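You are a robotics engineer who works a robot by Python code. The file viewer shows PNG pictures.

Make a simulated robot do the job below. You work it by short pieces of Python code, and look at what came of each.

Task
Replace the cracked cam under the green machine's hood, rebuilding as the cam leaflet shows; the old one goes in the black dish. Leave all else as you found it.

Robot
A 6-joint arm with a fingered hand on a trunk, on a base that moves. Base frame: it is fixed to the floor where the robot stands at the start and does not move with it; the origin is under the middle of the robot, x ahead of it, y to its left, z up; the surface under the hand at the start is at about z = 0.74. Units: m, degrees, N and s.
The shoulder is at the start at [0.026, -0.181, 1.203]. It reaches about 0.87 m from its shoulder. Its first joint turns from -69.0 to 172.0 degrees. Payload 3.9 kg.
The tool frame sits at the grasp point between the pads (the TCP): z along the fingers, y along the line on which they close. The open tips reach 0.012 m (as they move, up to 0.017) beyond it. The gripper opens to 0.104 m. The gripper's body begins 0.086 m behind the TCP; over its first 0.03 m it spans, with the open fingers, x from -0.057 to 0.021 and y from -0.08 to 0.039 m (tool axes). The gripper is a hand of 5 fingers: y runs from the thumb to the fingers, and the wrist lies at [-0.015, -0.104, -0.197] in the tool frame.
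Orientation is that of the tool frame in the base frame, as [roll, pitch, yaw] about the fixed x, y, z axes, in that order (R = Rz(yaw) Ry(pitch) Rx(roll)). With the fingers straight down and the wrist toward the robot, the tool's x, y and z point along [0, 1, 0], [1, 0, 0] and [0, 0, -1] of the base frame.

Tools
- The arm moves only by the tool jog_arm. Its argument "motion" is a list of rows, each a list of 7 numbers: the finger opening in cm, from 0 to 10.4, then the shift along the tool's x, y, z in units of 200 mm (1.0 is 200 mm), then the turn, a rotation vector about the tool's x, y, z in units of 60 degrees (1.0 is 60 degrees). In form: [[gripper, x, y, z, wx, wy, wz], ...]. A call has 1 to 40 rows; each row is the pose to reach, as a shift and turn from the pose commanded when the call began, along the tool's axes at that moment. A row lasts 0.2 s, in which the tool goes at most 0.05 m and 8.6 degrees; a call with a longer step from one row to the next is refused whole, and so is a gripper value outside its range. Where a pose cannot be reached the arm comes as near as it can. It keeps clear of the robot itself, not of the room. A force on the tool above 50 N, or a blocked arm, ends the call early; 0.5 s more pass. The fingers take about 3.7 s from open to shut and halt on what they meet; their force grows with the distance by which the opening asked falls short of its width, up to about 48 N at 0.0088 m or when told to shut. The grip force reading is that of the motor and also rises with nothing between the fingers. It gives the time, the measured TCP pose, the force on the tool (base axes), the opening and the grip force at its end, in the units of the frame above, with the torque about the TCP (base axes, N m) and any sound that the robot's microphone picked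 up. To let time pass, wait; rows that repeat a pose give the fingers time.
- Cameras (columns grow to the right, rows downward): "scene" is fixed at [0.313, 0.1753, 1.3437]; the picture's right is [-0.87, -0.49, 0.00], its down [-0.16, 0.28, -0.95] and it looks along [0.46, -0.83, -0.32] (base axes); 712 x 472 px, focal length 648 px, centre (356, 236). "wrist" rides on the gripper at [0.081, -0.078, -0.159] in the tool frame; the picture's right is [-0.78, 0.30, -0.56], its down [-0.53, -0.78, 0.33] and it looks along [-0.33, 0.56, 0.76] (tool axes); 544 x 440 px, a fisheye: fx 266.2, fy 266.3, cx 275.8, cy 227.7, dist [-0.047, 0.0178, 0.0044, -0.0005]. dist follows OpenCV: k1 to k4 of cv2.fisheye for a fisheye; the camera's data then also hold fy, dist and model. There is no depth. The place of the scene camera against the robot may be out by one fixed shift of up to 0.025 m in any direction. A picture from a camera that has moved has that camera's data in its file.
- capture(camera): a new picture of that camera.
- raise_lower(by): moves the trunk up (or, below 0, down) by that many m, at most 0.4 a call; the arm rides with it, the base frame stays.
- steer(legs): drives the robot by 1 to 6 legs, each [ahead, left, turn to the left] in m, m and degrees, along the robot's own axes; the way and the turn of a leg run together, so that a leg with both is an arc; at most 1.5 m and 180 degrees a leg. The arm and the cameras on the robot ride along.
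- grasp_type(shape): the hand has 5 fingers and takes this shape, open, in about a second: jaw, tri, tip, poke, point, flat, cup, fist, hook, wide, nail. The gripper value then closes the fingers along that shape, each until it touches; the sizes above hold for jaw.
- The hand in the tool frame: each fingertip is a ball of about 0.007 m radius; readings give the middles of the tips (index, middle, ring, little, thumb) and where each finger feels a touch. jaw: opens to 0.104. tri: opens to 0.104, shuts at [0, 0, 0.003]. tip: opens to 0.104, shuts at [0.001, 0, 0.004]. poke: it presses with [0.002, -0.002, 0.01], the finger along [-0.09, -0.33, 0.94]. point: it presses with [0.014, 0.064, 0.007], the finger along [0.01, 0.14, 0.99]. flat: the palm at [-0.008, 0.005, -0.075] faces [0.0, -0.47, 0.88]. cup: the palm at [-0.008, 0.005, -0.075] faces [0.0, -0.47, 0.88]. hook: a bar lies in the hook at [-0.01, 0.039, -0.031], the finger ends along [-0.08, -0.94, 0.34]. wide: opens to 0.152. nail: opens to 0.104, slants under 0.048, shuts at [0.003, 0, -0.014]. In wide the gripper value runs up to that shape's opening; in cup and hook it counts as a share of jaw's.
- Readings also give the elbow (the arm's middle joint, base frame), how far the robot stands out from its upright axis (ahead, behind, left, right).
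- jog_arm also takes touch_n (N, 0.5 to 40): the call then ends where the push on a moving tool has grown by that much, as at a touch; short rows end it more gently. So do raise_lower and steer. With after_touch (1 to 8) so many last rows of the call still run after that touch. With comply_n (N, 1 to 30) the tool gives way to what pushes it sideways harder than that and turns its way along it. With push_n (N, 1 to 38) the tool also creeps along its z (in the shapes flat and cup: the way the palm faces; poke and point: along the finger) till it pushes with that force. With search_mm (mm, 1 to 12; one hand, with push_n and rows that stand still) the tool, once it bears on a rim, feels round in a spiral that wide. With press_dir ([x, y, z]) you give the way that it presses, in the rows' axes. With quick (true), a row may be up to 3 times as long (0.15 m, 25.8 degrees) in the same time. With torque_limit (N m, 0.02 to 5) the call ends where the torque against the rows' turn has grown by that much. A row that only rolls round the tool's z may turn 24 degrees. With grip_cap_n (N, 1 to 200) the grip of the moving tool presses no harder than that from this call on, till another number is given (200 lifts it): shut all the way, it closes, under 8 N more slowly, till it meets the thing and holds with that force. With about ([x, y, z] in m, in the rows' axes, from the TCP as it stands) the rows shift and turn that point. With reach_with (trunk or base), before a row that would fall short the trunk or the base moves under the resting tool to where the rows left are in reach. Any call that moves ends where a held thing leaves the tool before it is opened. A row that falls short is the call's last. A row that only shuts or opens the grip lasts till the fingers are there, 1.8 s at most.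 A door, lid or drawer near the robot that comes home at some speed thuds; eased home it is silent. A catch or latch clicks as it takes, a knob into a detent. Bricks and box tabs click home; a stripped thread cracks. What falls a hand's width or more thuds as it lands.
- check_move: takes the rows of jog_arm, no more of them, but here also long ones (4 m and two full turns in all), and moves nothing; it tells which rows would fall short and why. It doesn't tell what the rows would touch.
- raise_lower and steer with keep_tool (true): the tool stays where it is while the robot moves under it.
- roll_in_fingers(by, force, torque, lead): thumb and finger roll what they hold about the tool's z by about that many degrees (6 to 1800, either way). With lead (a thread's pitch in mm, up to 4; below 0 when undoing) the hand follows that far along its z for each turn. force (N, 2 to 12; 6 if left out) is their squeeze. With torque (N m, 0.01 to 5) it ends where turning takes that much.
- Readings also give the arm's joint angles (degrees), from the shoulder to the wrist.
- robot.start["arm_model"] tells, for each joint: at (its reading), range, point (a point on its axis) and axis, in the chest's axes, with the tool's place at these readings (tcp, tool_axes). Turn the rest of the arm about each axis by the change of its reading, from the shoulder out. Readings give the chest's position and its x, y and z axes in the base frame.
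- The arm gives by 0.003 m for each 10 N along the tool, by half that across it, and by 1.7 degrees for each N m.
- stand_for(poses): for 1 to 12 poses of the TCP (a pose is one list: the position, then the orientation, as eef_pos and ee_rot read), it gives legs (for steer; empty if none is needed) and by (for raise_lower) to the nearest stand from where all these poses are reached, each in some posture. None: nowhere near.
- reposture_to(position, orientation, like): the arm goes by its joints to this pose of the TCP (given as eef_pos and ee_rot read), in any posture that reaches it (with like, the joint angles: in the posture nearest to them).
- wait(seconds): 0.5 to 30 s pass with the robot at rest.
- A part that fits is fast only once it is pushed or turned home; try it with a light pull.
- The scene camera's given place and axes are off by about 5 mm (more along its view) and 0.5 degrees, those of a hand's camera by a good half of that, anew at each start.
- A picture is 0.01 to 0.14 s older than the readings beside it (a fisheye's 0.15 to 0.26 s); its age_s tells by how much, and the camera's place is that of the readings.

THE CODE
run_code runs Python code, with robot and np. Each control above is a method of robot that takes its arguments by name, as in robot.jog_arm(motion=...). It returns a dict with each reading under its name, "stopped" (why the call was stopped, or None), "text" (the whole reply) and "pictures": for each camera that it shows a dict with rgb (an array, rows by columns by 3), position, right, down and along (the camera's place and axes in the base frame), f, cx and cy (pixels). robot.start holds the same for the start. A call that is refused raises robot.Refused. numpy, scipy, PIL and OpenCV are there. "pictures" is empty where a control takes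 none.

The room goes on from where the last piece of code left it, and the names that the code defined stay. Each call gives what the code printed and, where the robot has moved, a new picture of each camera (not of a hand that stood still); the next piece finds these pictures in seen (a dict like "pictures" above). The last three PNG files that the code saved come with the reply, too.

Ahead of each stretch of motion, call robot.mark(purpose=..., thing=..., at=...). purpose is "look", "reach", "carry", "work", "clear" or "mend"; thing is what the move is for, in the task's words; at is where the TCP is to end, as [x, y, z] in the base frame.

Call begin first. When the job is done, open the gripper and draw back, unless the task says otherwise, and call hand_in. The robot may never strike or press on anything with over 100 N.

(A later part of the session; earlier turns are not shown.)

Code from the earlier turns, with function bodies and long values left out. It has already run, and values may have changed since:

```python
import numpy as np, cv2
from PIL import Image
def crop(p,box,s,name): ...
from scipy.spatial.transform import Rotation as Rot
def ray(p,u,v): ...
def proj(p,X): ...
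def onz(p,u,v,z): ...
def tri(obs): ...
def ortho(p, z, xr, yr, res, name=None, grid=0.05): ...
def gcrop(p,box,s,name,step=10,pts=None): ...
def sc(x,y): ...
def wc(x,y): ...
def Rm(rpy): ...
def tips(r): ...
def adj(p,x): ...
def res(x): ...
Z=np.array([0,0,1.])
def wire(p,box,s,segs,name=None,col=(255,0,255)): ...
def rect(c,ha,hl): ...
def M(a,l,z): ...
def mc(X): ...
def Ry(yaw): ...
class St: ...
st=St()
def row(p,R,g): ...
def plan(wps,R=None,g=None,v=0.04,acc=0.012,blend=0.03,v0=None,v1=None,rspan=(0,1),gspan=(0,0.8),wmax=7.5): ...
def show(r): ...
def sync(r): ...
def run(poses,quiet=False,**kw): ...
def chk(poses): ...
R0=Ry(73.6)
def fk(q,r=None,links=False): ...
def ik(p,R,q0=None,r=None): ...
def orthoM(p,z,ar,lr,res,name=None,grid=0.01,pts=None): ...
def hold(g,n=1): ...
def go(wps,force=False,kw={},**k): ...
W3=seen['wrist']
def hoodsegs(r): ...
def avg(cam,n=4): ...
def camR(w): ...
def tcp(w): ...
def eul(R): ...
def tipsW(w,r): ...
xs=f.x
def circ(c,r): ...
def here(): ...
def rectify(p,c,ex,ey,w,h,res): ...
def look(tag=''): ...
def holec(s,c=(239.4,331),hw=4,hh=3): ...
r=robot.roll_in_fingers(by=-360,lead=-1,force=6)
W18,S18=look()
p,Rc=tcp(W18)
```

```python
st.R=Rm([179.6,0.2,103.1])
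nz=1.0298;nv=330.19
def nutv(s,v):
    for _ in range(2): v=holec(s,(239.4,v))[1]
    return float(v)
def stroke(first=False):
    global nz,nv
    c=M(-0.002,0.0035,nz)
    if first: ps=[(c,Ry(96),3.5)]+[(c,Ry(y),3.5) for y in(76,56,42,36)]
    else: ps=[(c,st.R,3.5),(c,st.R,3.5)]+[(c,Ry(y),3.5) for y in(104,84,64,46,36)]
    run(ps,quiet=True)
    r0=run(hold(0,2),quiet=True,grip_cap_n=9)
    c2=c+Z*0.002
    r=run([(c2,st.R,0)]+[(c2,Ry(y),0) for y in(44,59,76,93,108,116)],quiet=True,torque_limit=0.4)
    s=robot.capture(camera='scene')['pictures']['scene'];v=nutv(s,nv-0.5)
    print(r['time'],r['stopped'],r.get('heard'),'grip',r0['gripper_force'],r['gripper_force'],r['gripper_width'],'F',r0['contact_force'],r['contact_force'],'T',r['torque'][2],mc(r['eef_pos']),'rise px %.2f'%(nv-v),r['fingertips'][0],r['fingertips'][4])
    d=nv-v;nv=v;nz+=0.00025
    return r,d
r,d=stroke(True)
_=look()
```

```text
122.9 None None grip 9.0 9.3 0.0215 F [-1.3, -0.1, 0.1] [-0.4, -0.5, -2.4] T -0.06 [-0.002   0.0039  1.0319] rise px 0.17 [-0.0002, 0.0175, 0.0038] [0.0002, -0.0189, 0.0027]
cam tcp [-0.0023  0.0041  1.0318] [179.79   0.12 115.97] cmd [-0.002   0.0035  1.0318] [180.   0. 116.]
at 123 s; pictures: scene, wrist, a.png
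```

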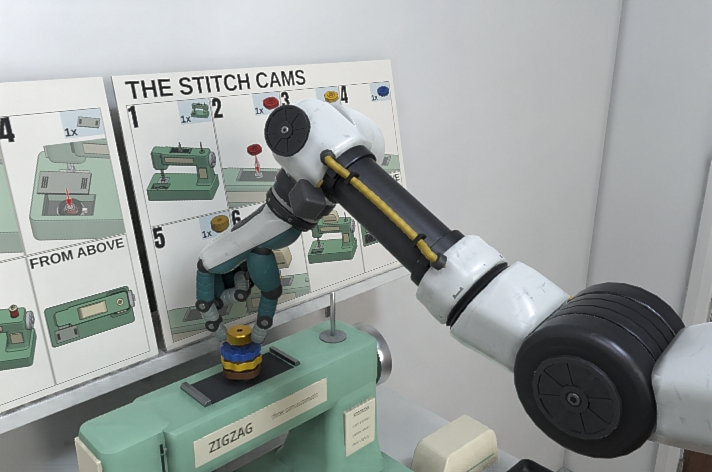

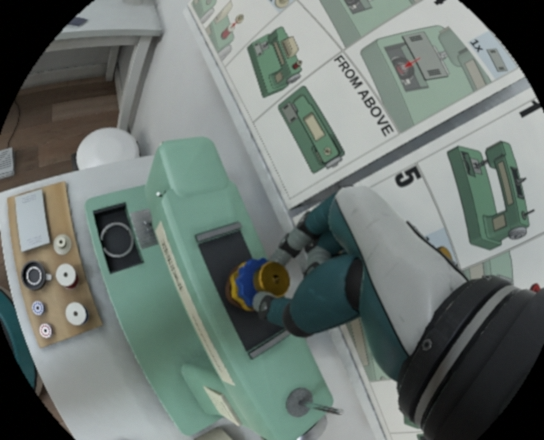

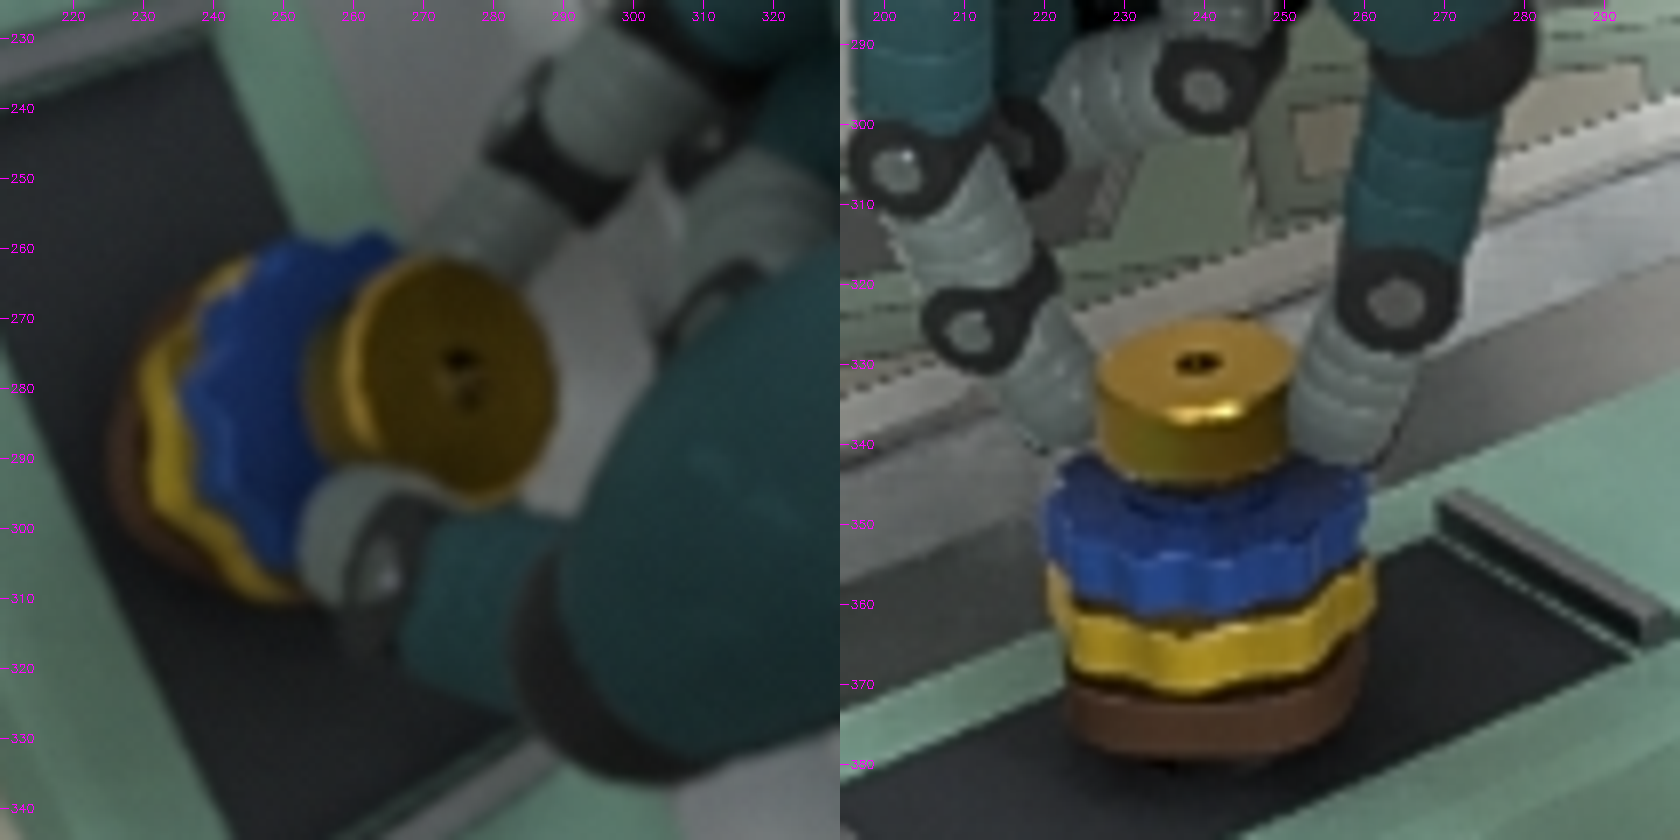

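```python
nst=1
for i in range(8):
    nz=1.0293+(330.19-nv)/0.86*0.001
    r,d=stroke();nst+=1
    if d>0.42 or d<0.03 or r['stopped'] or r.get('heard') or r['gripper_force']<4: break
_=look()
```

```text
128.5 None None grip 9.4 9.1 0.0233 F [0.1, 0.5, 0.0] [-0.8, -0.4, -2.6] T -0.02 [-0.0011  0.0045  1.0316] rise px 0.21 [-0.0003, 0.0179, 0.0029] [0.0005, -0.0181, 0.003]
134.5 None None grip 9.0 9.2 0.0207 F [-0.7, 1.3, 0.4] [1.3, -0.9, -3.7] T -0.02 [-0.0025  0.0031  1.0314] rise px 0.16 [-0.0002, 0.0181, 0.0044] [0.0, -0.0173, 0.0029]
139.9 None None grip 9.1 8.8 0.0221 F [-0.1, 0.0, -0.8] [1.3, -0.9, -4.0] T 0.01 [-0.0007  0.0028  1.0324] rise px 0.20 [0.0002, 0.0172, 0.0038] [0.001, -0.0195, 0.0028]
145.0 None None grip 8.7 9.2 0.0202 F [0.8, -1.6, -0.6] [1.3, -0.3, -1.6] T -0.01 [-0.0024  0.0039  1.0322] rise px 0.09 [0.0001, 0.0173, 0.0038] [0.0012, -0.0191, 0.003]
150.3 None None grip 8.4 8.8 0.0216 F [1.1, -1.2, -0.2] [0.9, -1.0, -4.5] T -0.06 [-0.0016  0.0046  1.0315] rise px 0.19 [0.0004, 0.0174, 0.0033] [-0.0011, -0.0181, 0.0029]
156.0 None None grip 8.7 9.2 0.0209 F [1.0, -0.9, 0.4] [0.5, -1.4, -5.5] T -0.01 [-0.0016  0.0033  1.0316] rise px 0.20 [0.0001, 0.0182, 0.0034] [0.001, -0.0188, 0.0029]
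161.5 None None grip 4.0 8.9 0.022 F [1.0, 0.3, -0.1] [-0.3, -1.2, -0.2] T -0.02 [-0.0012  0.0039  1.0345] rise px 0.19 [-0.0003, 0.0183, 0.0043] [0.0014, -0.0179, 0.0035]
167.2 None None grip 9.2 8.9 0.0197 F [1.4, -1.2, 1.0] [1.8, -1.4, -2.8] T 0.0 [-0.002   0.0042  1.0321] rise px 0.22 [0.0005, 0.0186, 0.0036] [-0.0002, -0.0183, 0.003]
cam tcp [-0.001   0.0041  1.0331] [179.82   0.11 116.12] cmd [-0.002   0.0035  1.0329] [180.   0. 116.]
at 167 s; pictures: scene, wrist, a.png
```

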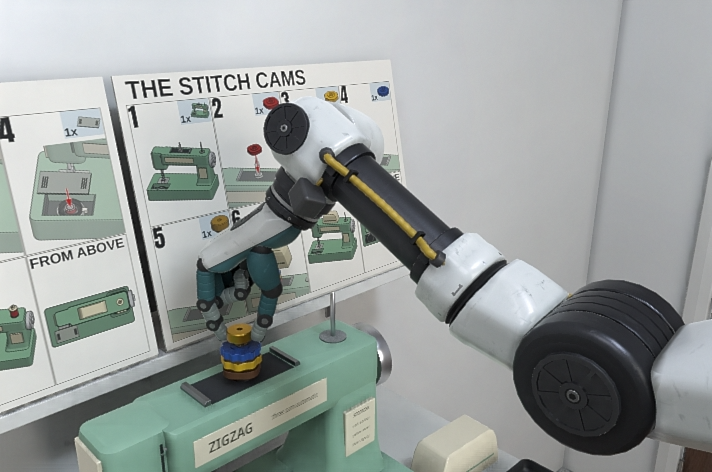

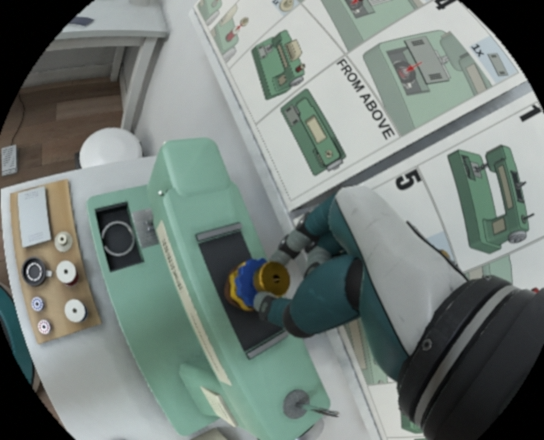

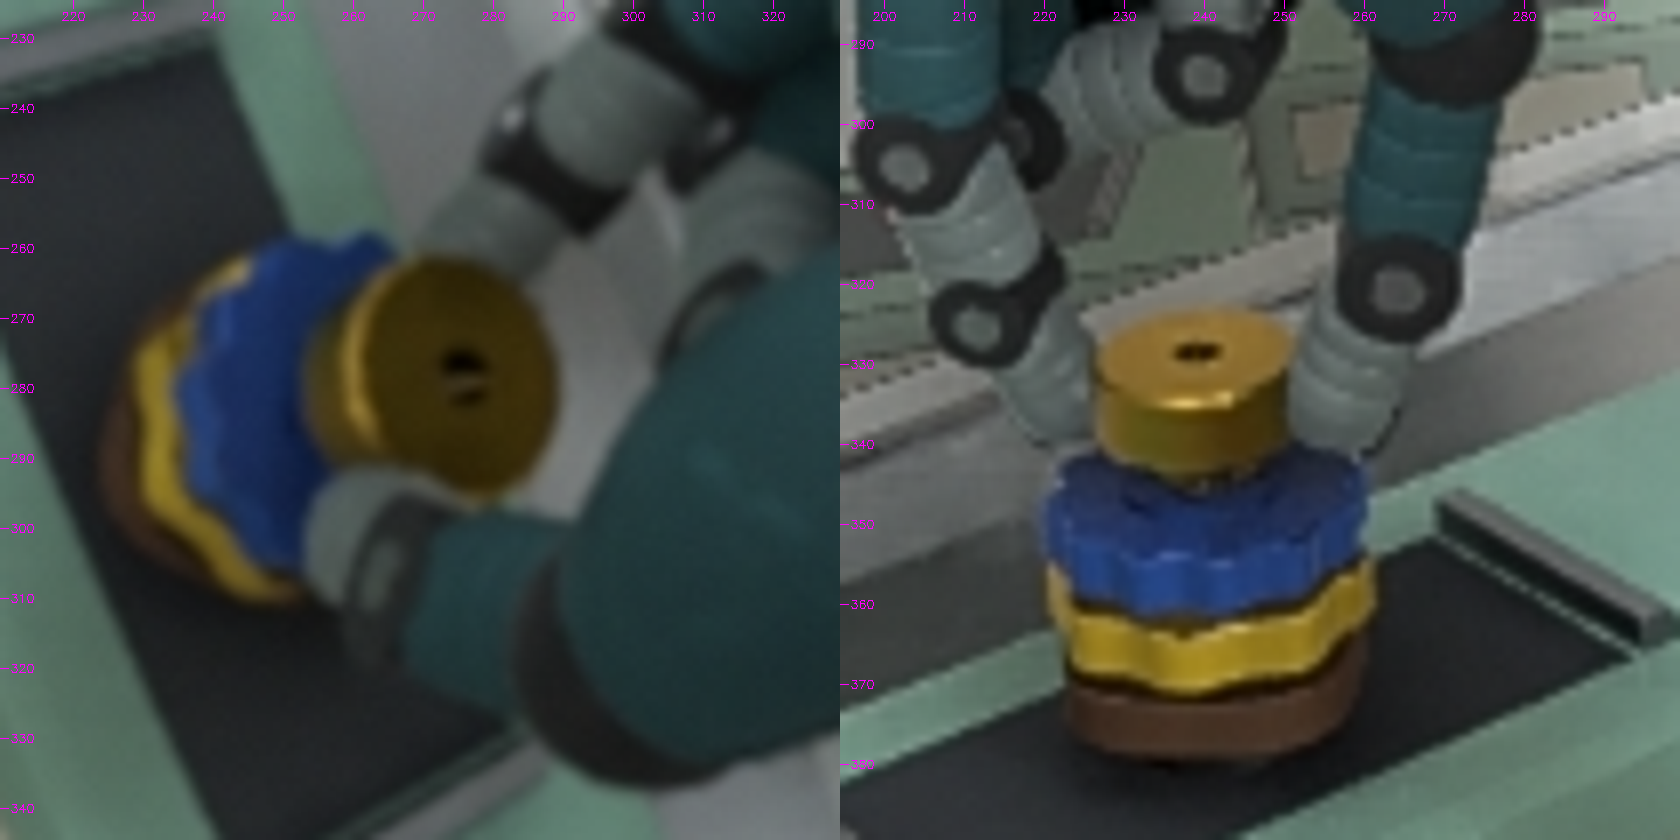

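```python
def shut(cap,need,n=2):
    r=run(hold(0,n),quiet=True,grip_cap_n=cap)
    for _ in range(4):
        if r['gripper_force']>=need: break
        r=run(hold(0,2),quiet=True,grip_cap_n=cap)
    return r
def stroke():
    global nz,nv
    c=M(-0.002,0.0035,nz)
    run([(c,st.R,3.5),(c,st.R,3.5)]+[(c,Ry(y),3.5) for y in(104,84,64,46,36)],quiet=True)
    r0=shut(9,6.5)
    c2=c+Z*0.002
    r=run([(c2,st.R,0)]+[(c2,Ry(y),0) for y in(44,59,76,93,108,116)],quiet=True,torque_limit=0.4)
    s=robot.capture(camera='scene')['pictures']['scene'];v=nutv(s,nv-0.5)
    print(r['time'],r['stopped'],r.get('heard'),'grip',r0['gripper_force'],r['gripper_force'],r['gripper_width'],'F',r['contact_force'],'T',r['torque'][2],mc(r['eef_pos']),'rise px %.2f'%(nv-v),v)
    d=nv-v;nv=v
    return r,d
for i in range(10):
    nz=1.0293+(330.19-nv)/0.86*0.001
    r,d=stroke();nst+=1
    if d>0.42 or d<0.03 or r['stopped'] or r.get('heard') or r['gripper_force']<4: break
W19,S19=look()
```

```text
172.6 None None grip 9.0 9.0 0.0241 F [1.1, -2.0, -4.7] T -0.02 [-0.0002  0.0032  1.0318] rise px 0.18 328.39
179.9 None None grip 3.5 8.8 0.0227 F [1.9, -0.8, -1.9] T -0.02 [-0.0023  0.0041  1.0349] rise px 0.13 328.258
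185.7 None None grip 8.9 9.3 0.0203 F [0.9, -2.1, -4.2] T -0.09 [-0.0007  0.0043  1.0315] rise px 0.20 328.057
191.2 None None grip 8.9 9.0 0.0213 F [-1.1, 0.0, -4.3] T -0.05 [-0.0008  0.0035  1.0322] rise px 0.19 327.87
196.7 None None grip 8.7 8.6 0.0216 F [0.7, 0.0, -0.2] T -0.01 [-0.0007  0.0043  1.0352] rise px 0.84 327.032
cam tcp [-0.001   0.0053  1.0341] [179.82   0.09 116.33] cmd [-0.002   0.0035  1.034 ] [180.   0. 116.]
at 197 s; pictures: scene, wrist, a.png
```

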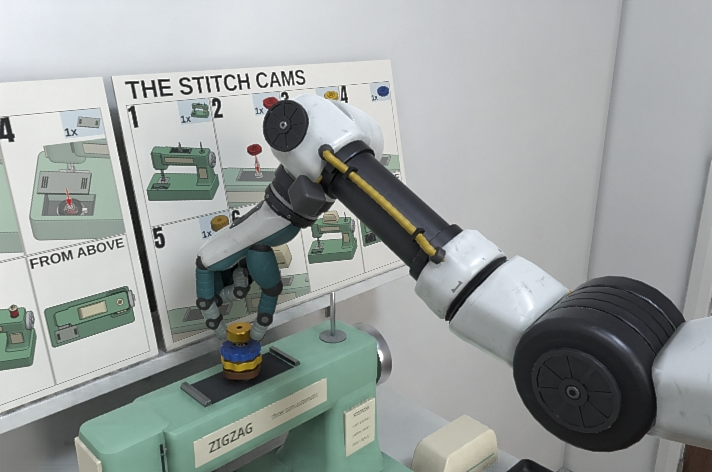

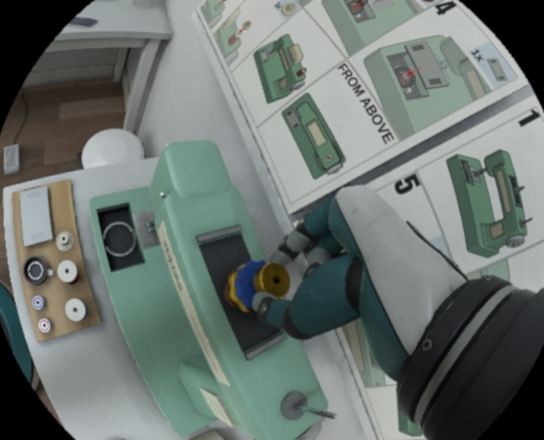

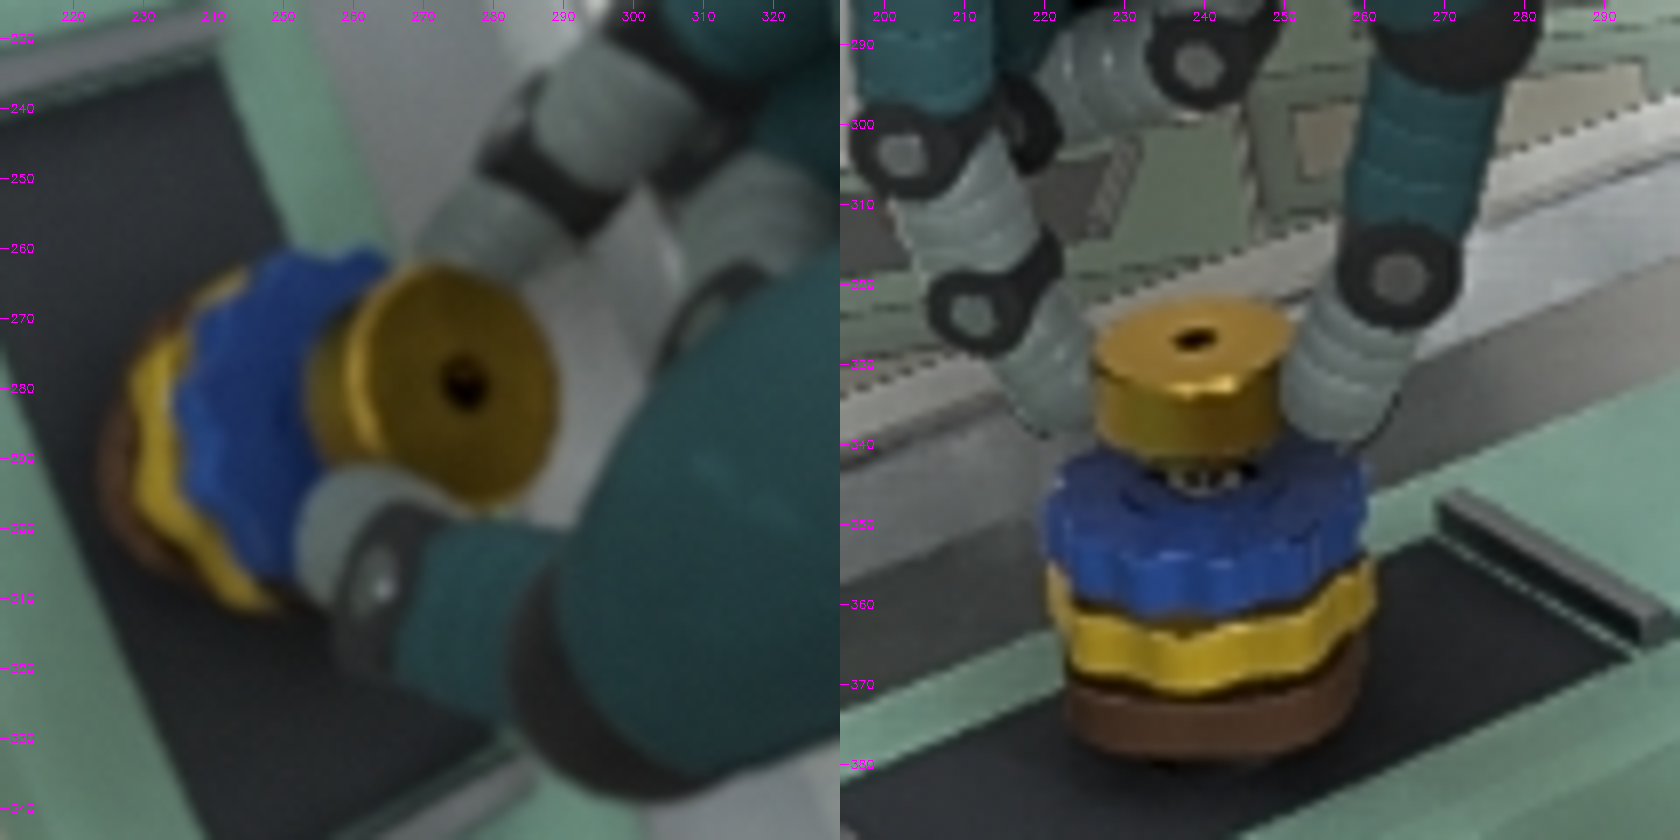

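```python
nut_free=dict(r);nut_free_cmd=st.p.copy()
NUT=(-0.255,-0.10)
robot.mark(purpose='carry',thing='brass nut',at=list(M(*NUT,0.752)))
r=run(plan([st.p+Z*0.024],v=0.004,acc=0.001,v1=0.004),touch_n=4)
W20,S20=look()
```

```text
{'stopped': None, 'time': 198.8, 'eef_pos': [0.707, -0.2997, 1.0595], 'ee_rot': [179.8, 0.2, 116.1], 'contact_force': [0.7, 0.8, -0.4], 'torque': [-0.03, -0.02, 0.04], 'gripper_width': 0.0216, 'gripper_force': 9.2, 'shape': 'tip', 'touch': [[-0.0013, 0.013, 0.0041], None, None, None, [0.0017, -0.0144, 0.0035]], "joints allow a turn about the tool's z of": [90.0, -10.0]} mc [-0.0014  0.0038  1.0595]
cam tcp [-0.0036  0.0041  1.0594] [179.81  -0.04 116.17] cmd [-0.002   0.0035  1.058 ] [180.   0. 116.]
at 199 s; pictures: scene, wrist, a.png
```

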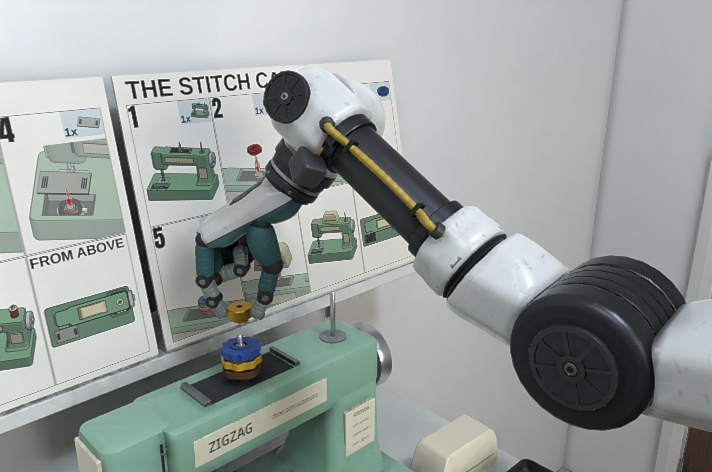

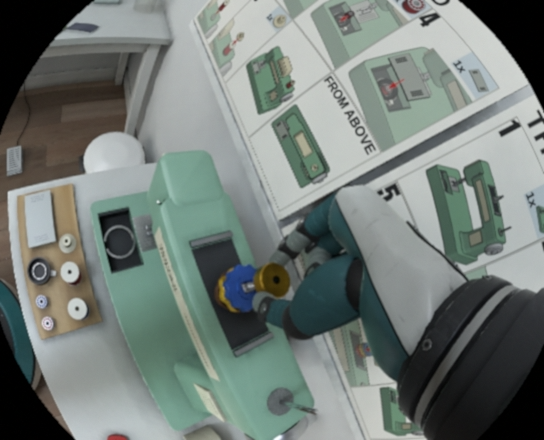

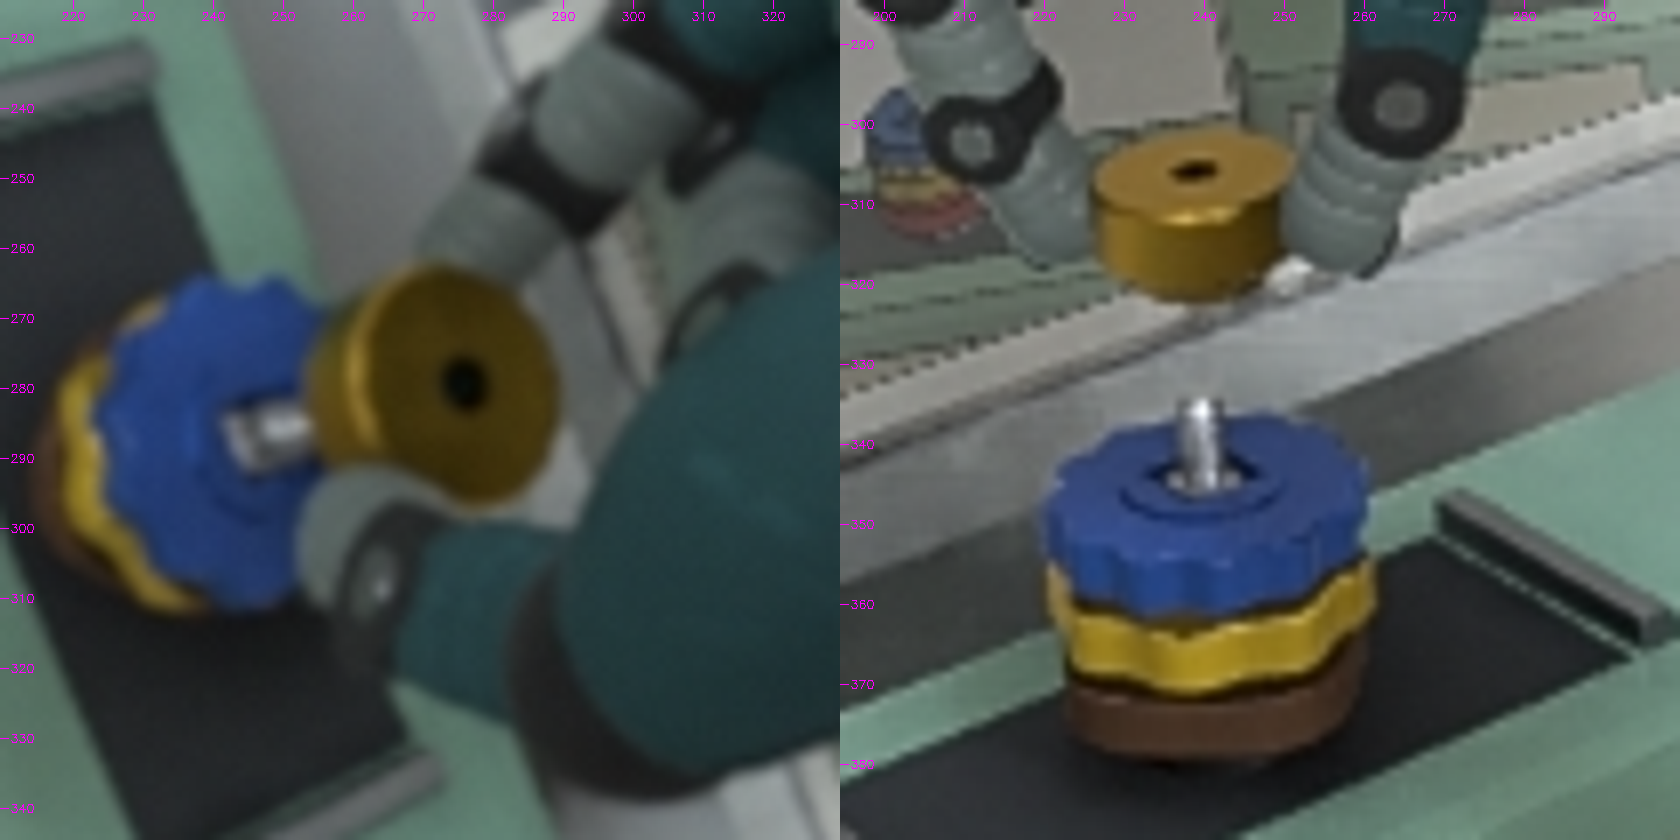

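```python
NUT=(-0.19,-0.125)
robot.mark(purpose='carry',thing='brass nut',at=list(M(*NUT,0.752)))
r=go([M(-0.13,-0.07,1.056),M(*NUT,0.93),M(*NUT,0.768)],R=R0,blend=[0.06,0.08],rspan=(0,0.8))
if r and not r['stopped']:
    r=run(plan([M(*NUT,0.745)],v=0.002,acc=0.002),touch_n=2)
    W21=here();gcrop(W21,(210,225,330,345),7,'a.png')
```

```text
{'stopped': None, 'time': 202.7, 'eef_pos': [0.4898, -0.3699, 0.7675], 'ee_rot': [-179.9, 0.0, 73.9], 'contact_force': [0.4, 0.1, -0.3], 'torque': [-0.01, 0.0, -0.02], 'gripper_width': 0.0215, 'gripper_force': 8.8, 'shape': 'tip', 'touch': [[-0.001, 0.0122, 0.0041], None, None, None, [0.0017, -0.0137, 0.003]], "joints allow a turn about the tool's z of": [120.0, -140.0]} mc [-0.19   -0.1249  0.7675]
{'stopped': "stopped in row 11: the force on the tool changed by as much as was asked; the commanded pose now lies on the row's line, as far along as the tool got", 'time': 205.3, 'eef_pos': [0.4927, -0.3705, 0.753], 'ee_rot': [-179.9, 0.0, 73.9], 'contact_force': [-0.9, 0.3, -0.2], 'torque': [0.01, -0.01, 0.01], 'gripper_width': 0.0221, 'gripper_force': 9.0, 'shape': 'tip', 'touch': [[-0.0011, 0.0121, 0.0037], None, None, None, [0.0013, -0.0136, 0.0029]], "joints allow a turn about the tool's z of": [150.0, -130.0], 'stopped in row 11': "the force on the tool changed by as much as was asked; the commanded pose now lies on the row's line, as far along as the tool got"} mc [-0.187  -0.1246  0.753 ]
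cam tcp [-0.1873 -0.1231  0.7529] [180.08   0.02  73.97] cmd [-0.187  -0.1246  0.753 ] [180.1   0.   73.9]
at 205 s; pictures: scene, wrist, a.png
```

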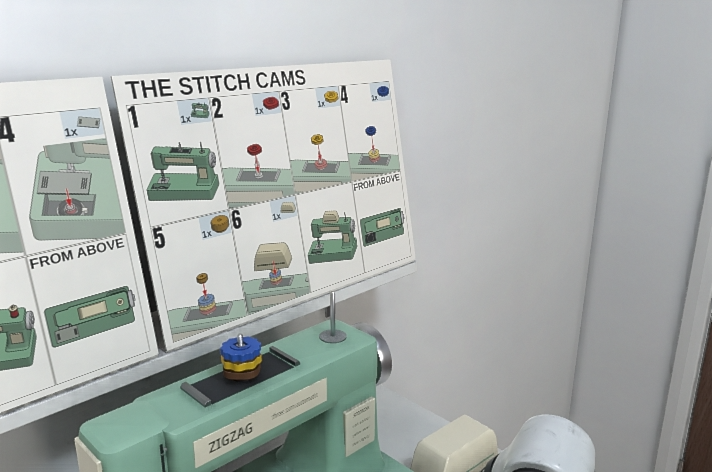

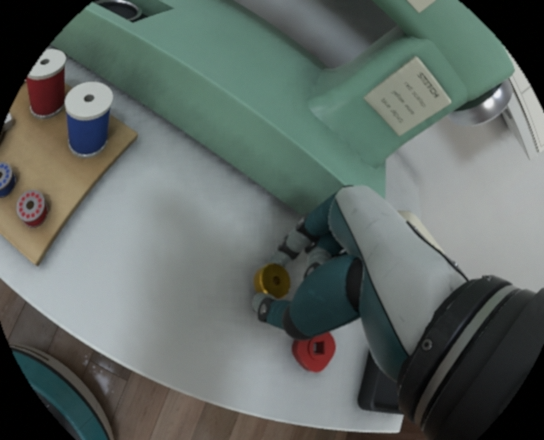

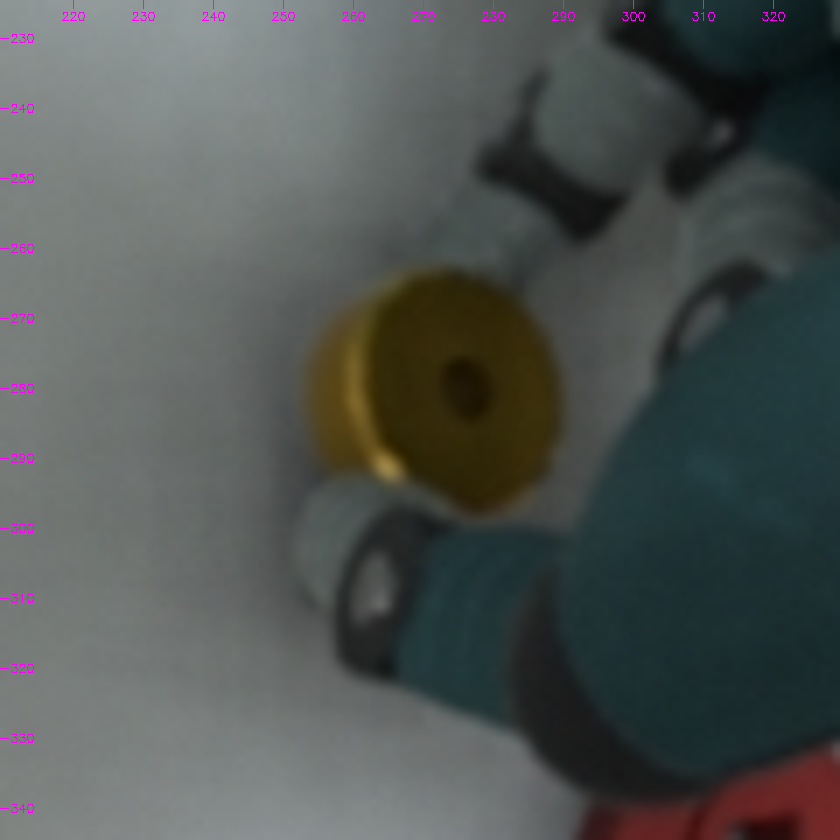

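```python
nut_place=dict(r);Sst,_=avg('scene',6);Sst=adj(Sst,xs)
robot.mark(purpose='clear',thing='brass nut',at=list(M(-0.187,-0.124,0.80)))
r=run(hold(3.8,1),quiet=True);print(r['gripper_width'])
W22=here()
r=run(plan([st.p+Z*0.045],g=5,v=0.02),quiet=True)
r=robot.grasp_type(shape='tri');st.r=r;st.g=10.4
W23,_=avg('wrist',3);r23=dict(r)
a=orthoM(W20,1.0185,(-0.035,0.035),(-0.03,0.04),0.0001);b=orthoM(Sst,1.0185,(-0.035,0.035),(-0.03,0.04),0.0001)
Image.fromarray(np.hstack([a,b])).save('a.png')
a=orthoM(W21,0.751,(-0.255,-0.185),(-0.225,-0.155),0.0001);b=orthoM(W3,0.751,(-0.255,-0.185),(-0.225,-0.155),0.0001)
Image.fromarray(np.hstack([a,b])).save('b.png')
gcrop(Sst,(210,325,270,385),16,'c.png',step=5,pts=[M(-0.002,0.0035,z) for z in(1.03,1.02,1.01,1.0,.99,.98)]+[M(-0.002-0.836*0.021,0.0035+0.548*0.021,z) for z in(1.02,1.01,1.0,.99,.98)])
```

```text
0.0388
cam tcp [-0.1872 -0.1232  0.7527] [180.09   0.02  73.97] cmd [-0.187  -0.1246  0.753 ] [180.1   0.   73.9]
at 209 s; pictures: scene, wrist, a.png, b.png, c.png
```

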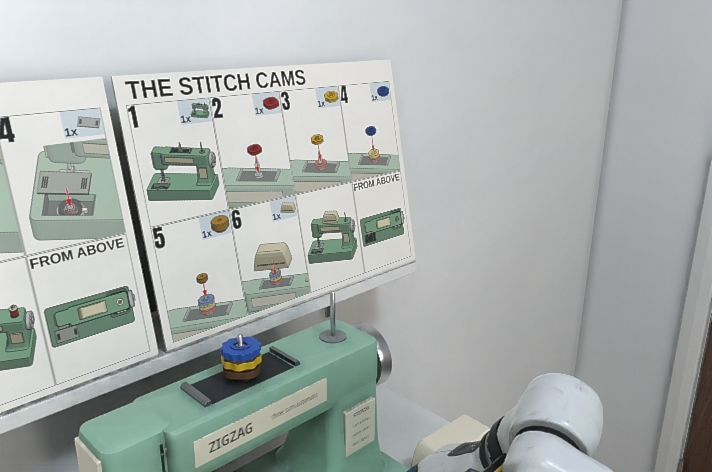

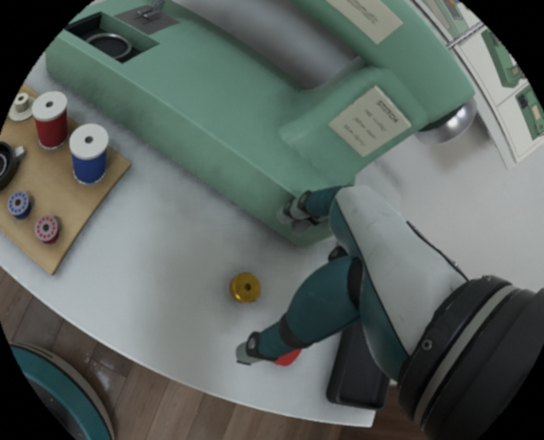

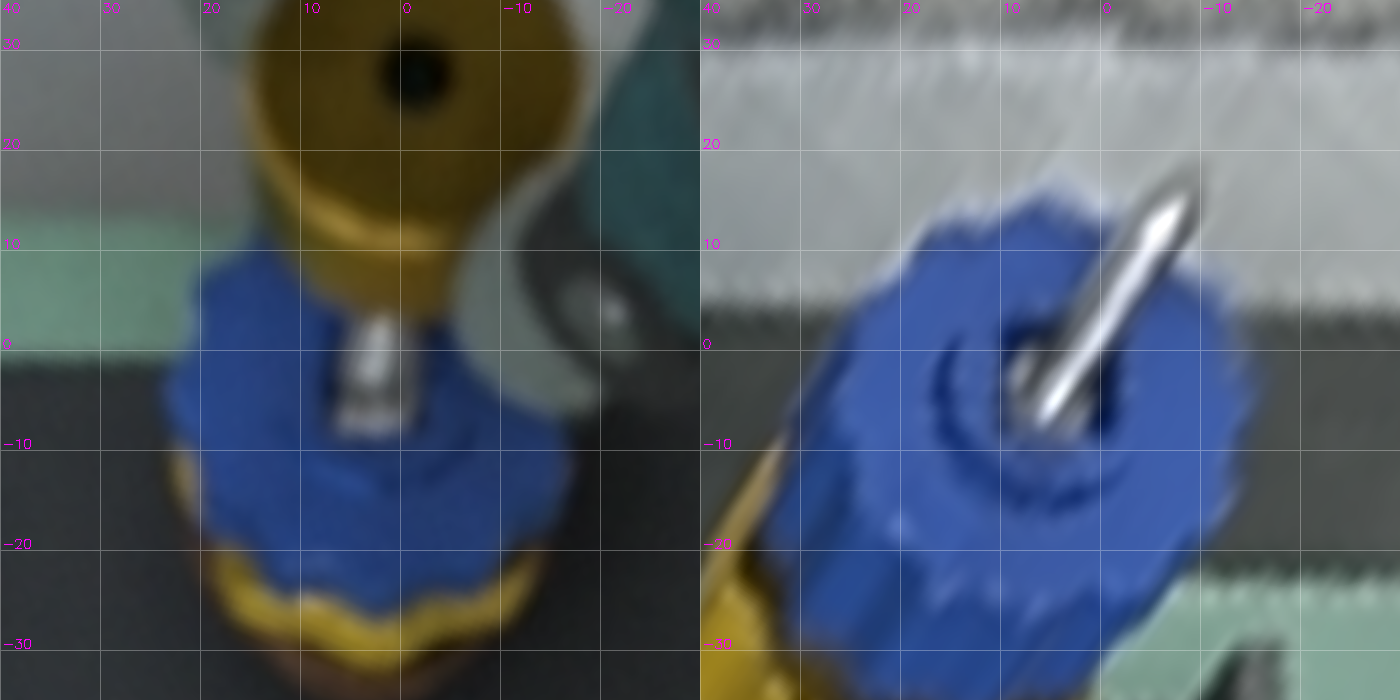

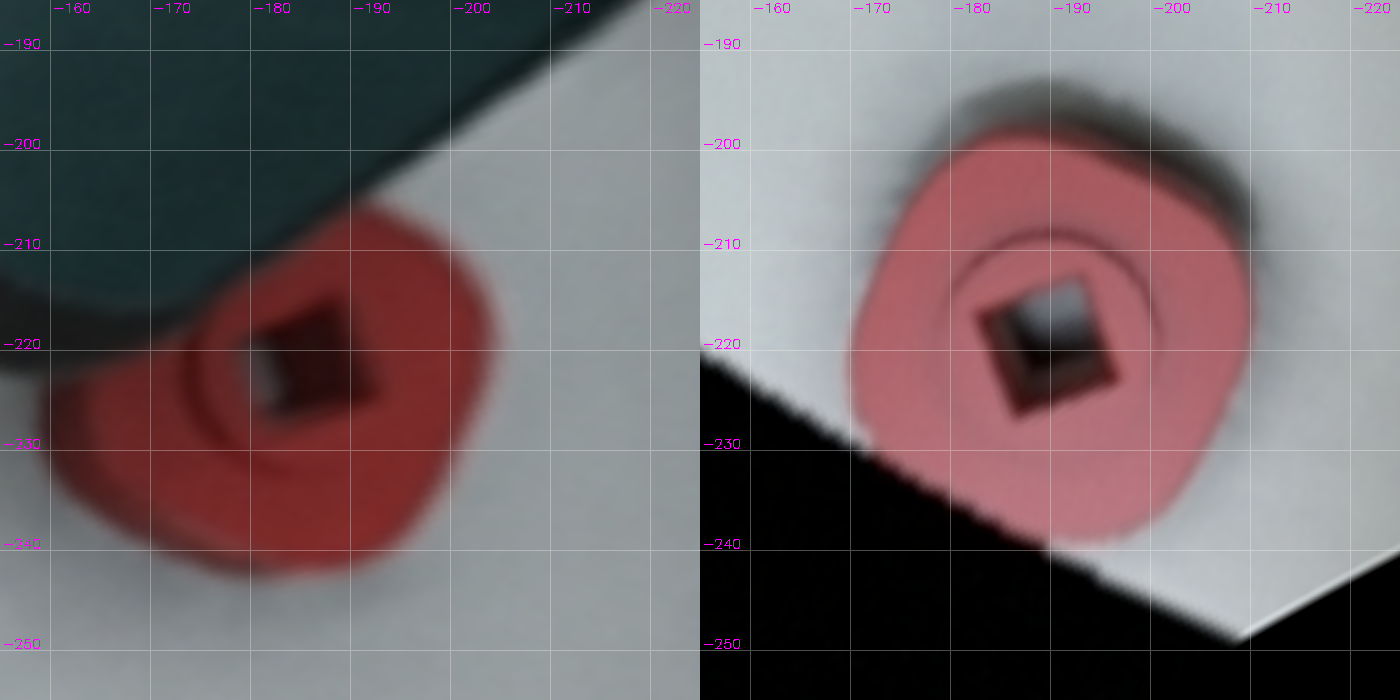

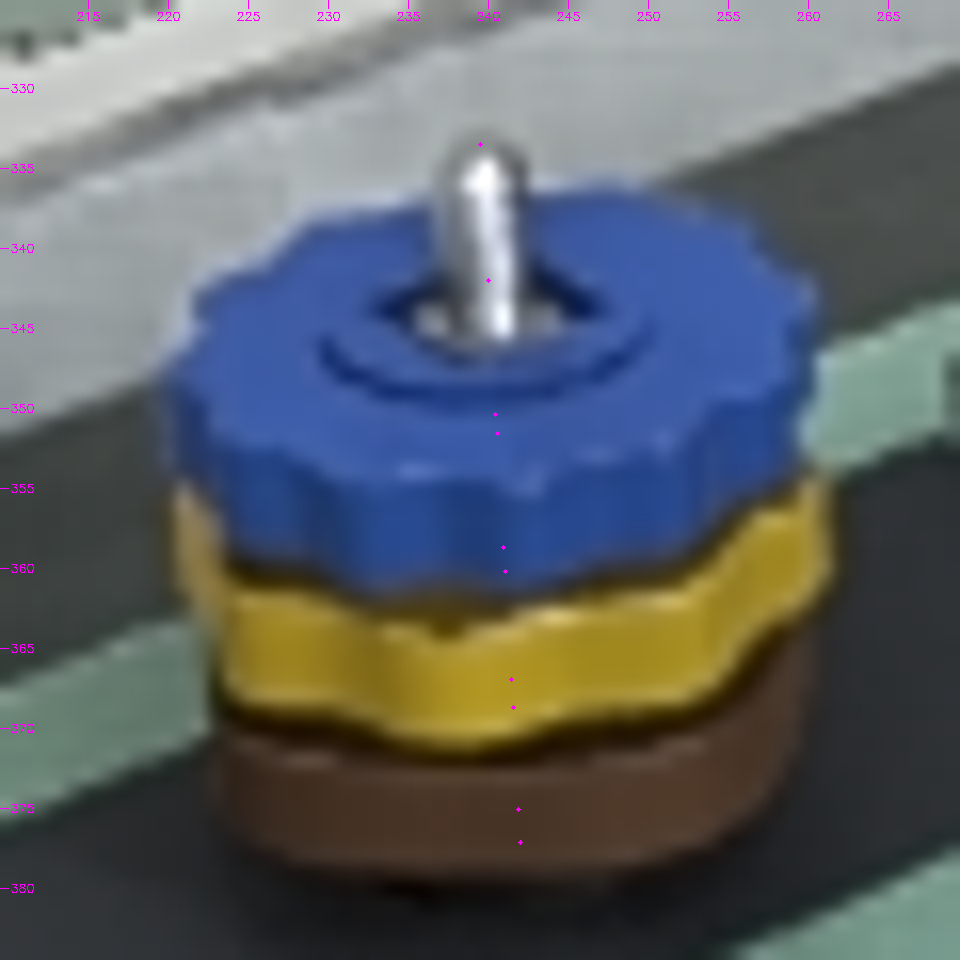

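```python
def resync(r=None,w=None):
    r=r or st.r;w=w or robot.capture(camera='wrist')['pictures']['wrist'];p,R=tcp(w)
    st.p=(p+np.array(r['eef_pos']))/2;st.R=Rot.from_matrix([R,Rm(r['ee_rot'])]).mean().as_matrix()
    print('resync',mc(st.p),eul(st.R))
print(mc(st.p));resync()
SH=(-0.003,0.0035)
robot.mark(purpose='reach',thing='blue cam',at=list(M(*SH,1.0147)))
r=go([M(-0.187,-0.12,0.94),M(-0.12,-0.065,1.056),M(*SH,1.054),M(*SH,1.036)],R=R0,g=5.4,blend=[0.08,0.05,0.015],gspan=(0,1))
W24,S24=look()
```

```text
[-0.187  -0.1246  0.798 ]
resync [-0.1889 -0.1252  0.7983] [180.06   0.05  73.91]
{'stopped': None, 'time': 213.1, 'eef_pos': [0.7049, -0.2988, 1.0361], 'ee_rot': [179.7, -0.3, 73.4], 'contact_force': [-0.1, -0.5, -0.3], 'torque': [0.0, -0.05, 0.01], 'gripper_width': 0.0538, 'gripper_force': 0.0, 'shape': 'tri', "joints allow a turn about the tool's z of": [50.0, -60.0]} mc [-0.0037  0.0041  1.0361]
cam tcp [-0.005   0.003   1.0363] [179.73  -0.11  73.46] cmd [-0.003   0.0035  1.036 ] [180.    0.   73.6]
at 213 s; pictures: scene, wrist, a.png
```

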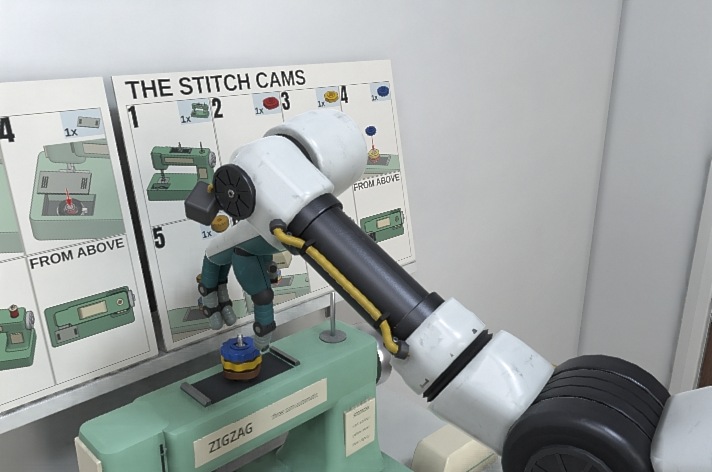

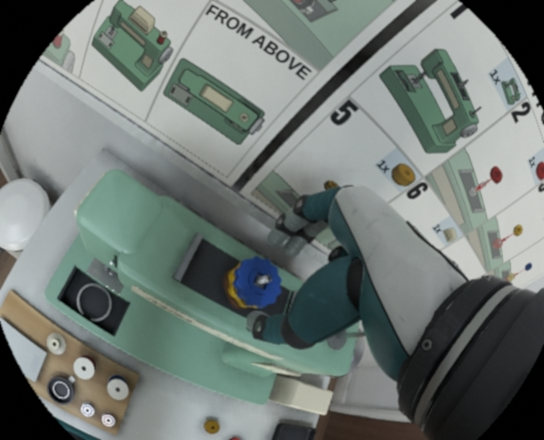

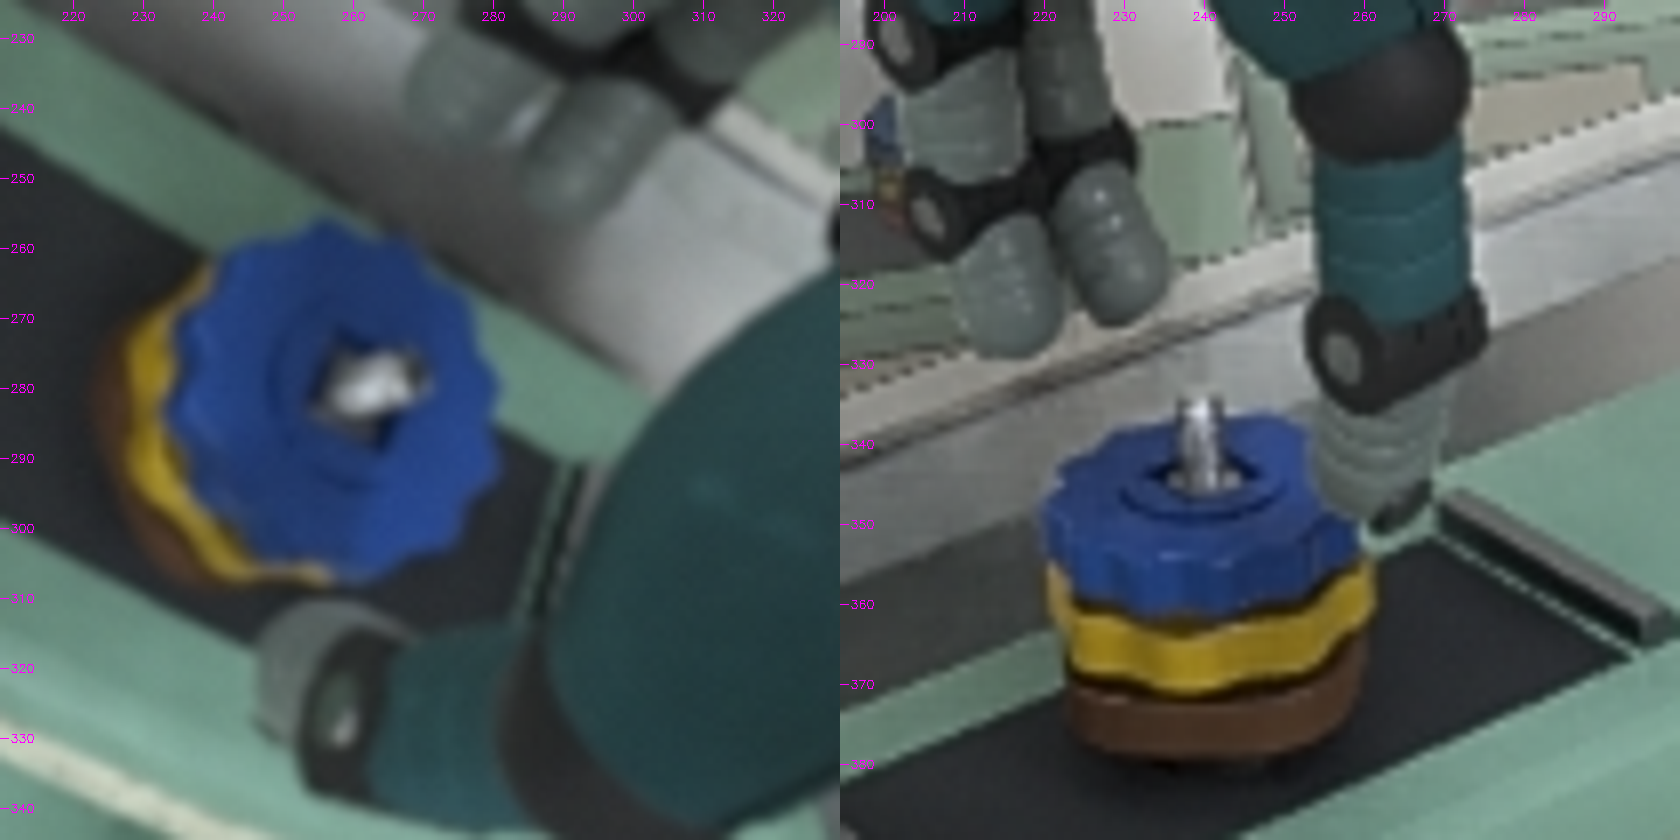

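```python
r24=dict(r);W24,_=avg('wrist',3)
r=run(plan([M(-0.002,0.0035,1.0147)],v=0.005,acc=0.004),touch_n=3)
W25=here()
if not r['stopped']:
    r=shut(10,8);show(r);print(r['fingertips'])
blue_grasp=dict(r);blue_cmd=st.p.copy();Wb,Sb=look()
```

```text
{'stopped': None, 'time': 214.5, 'eef_pos': [0.7044, -0.3006, 1.0155], 'ee_rot': [179.8, -0.3, 73.4], 'contact_force': [0.3, -0.7, -0.3], 'torque': [-0.03, 0.01, -0.03], 'gripper_width': 0.0538, 'gripper_force': 0.0, 'shape': 'tri', "joints allow a turn about the tool's z of": [50.0, -60.0]} mc [-0.0037  0.0022  1.0155]
cam tcp [-0.0028  0.0024  1.0141] [179.68  -0.18  73.42] cmd [-0.002   0.0035  1.0147] [180.    0.   73.6]
{'stopped': None, 'time': 217.2, 'eef_pos': [0.7064, -0.3008, 1.0146], 'ee_rot': [179.7, -0.3, 73.4], 'contact_force': [1.7, -0.6, -0.5], 'mean force': [2.03, -0.61, -0.18], 'torque': [0.03, -0.01, -0.01], 'gripper_width': 0.0344, 'gripper_force': 9.1, 'shape': 'tri', 'touch': [[0.0073, 0.0219, 0.0032], [-0.0069, 0.0201, 0.0038], None, None, [0.0013, -0.0206, 0.0031]], "joints allow a turn about the tool's z of": [50.0, -60.0]} mc [-0.0017  0.0026  1.0146]
[[0.009, 0.0252, 0.004], [-0.0087, 0.0253, 0.004], [-0.0255, -0.004, -0.0658], [-0.0373, -0.0061, -0.07], [0.0003, -0.0259, 0.0023]]
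cam tcp [-0.0024  0.0026  1.0144] [179.62  -0.18  73.42] cmd [-0.002   0.0035  1.0147] [180.    0.   73.6]
at 217 s; pictures: scene, wrist, a.png
```

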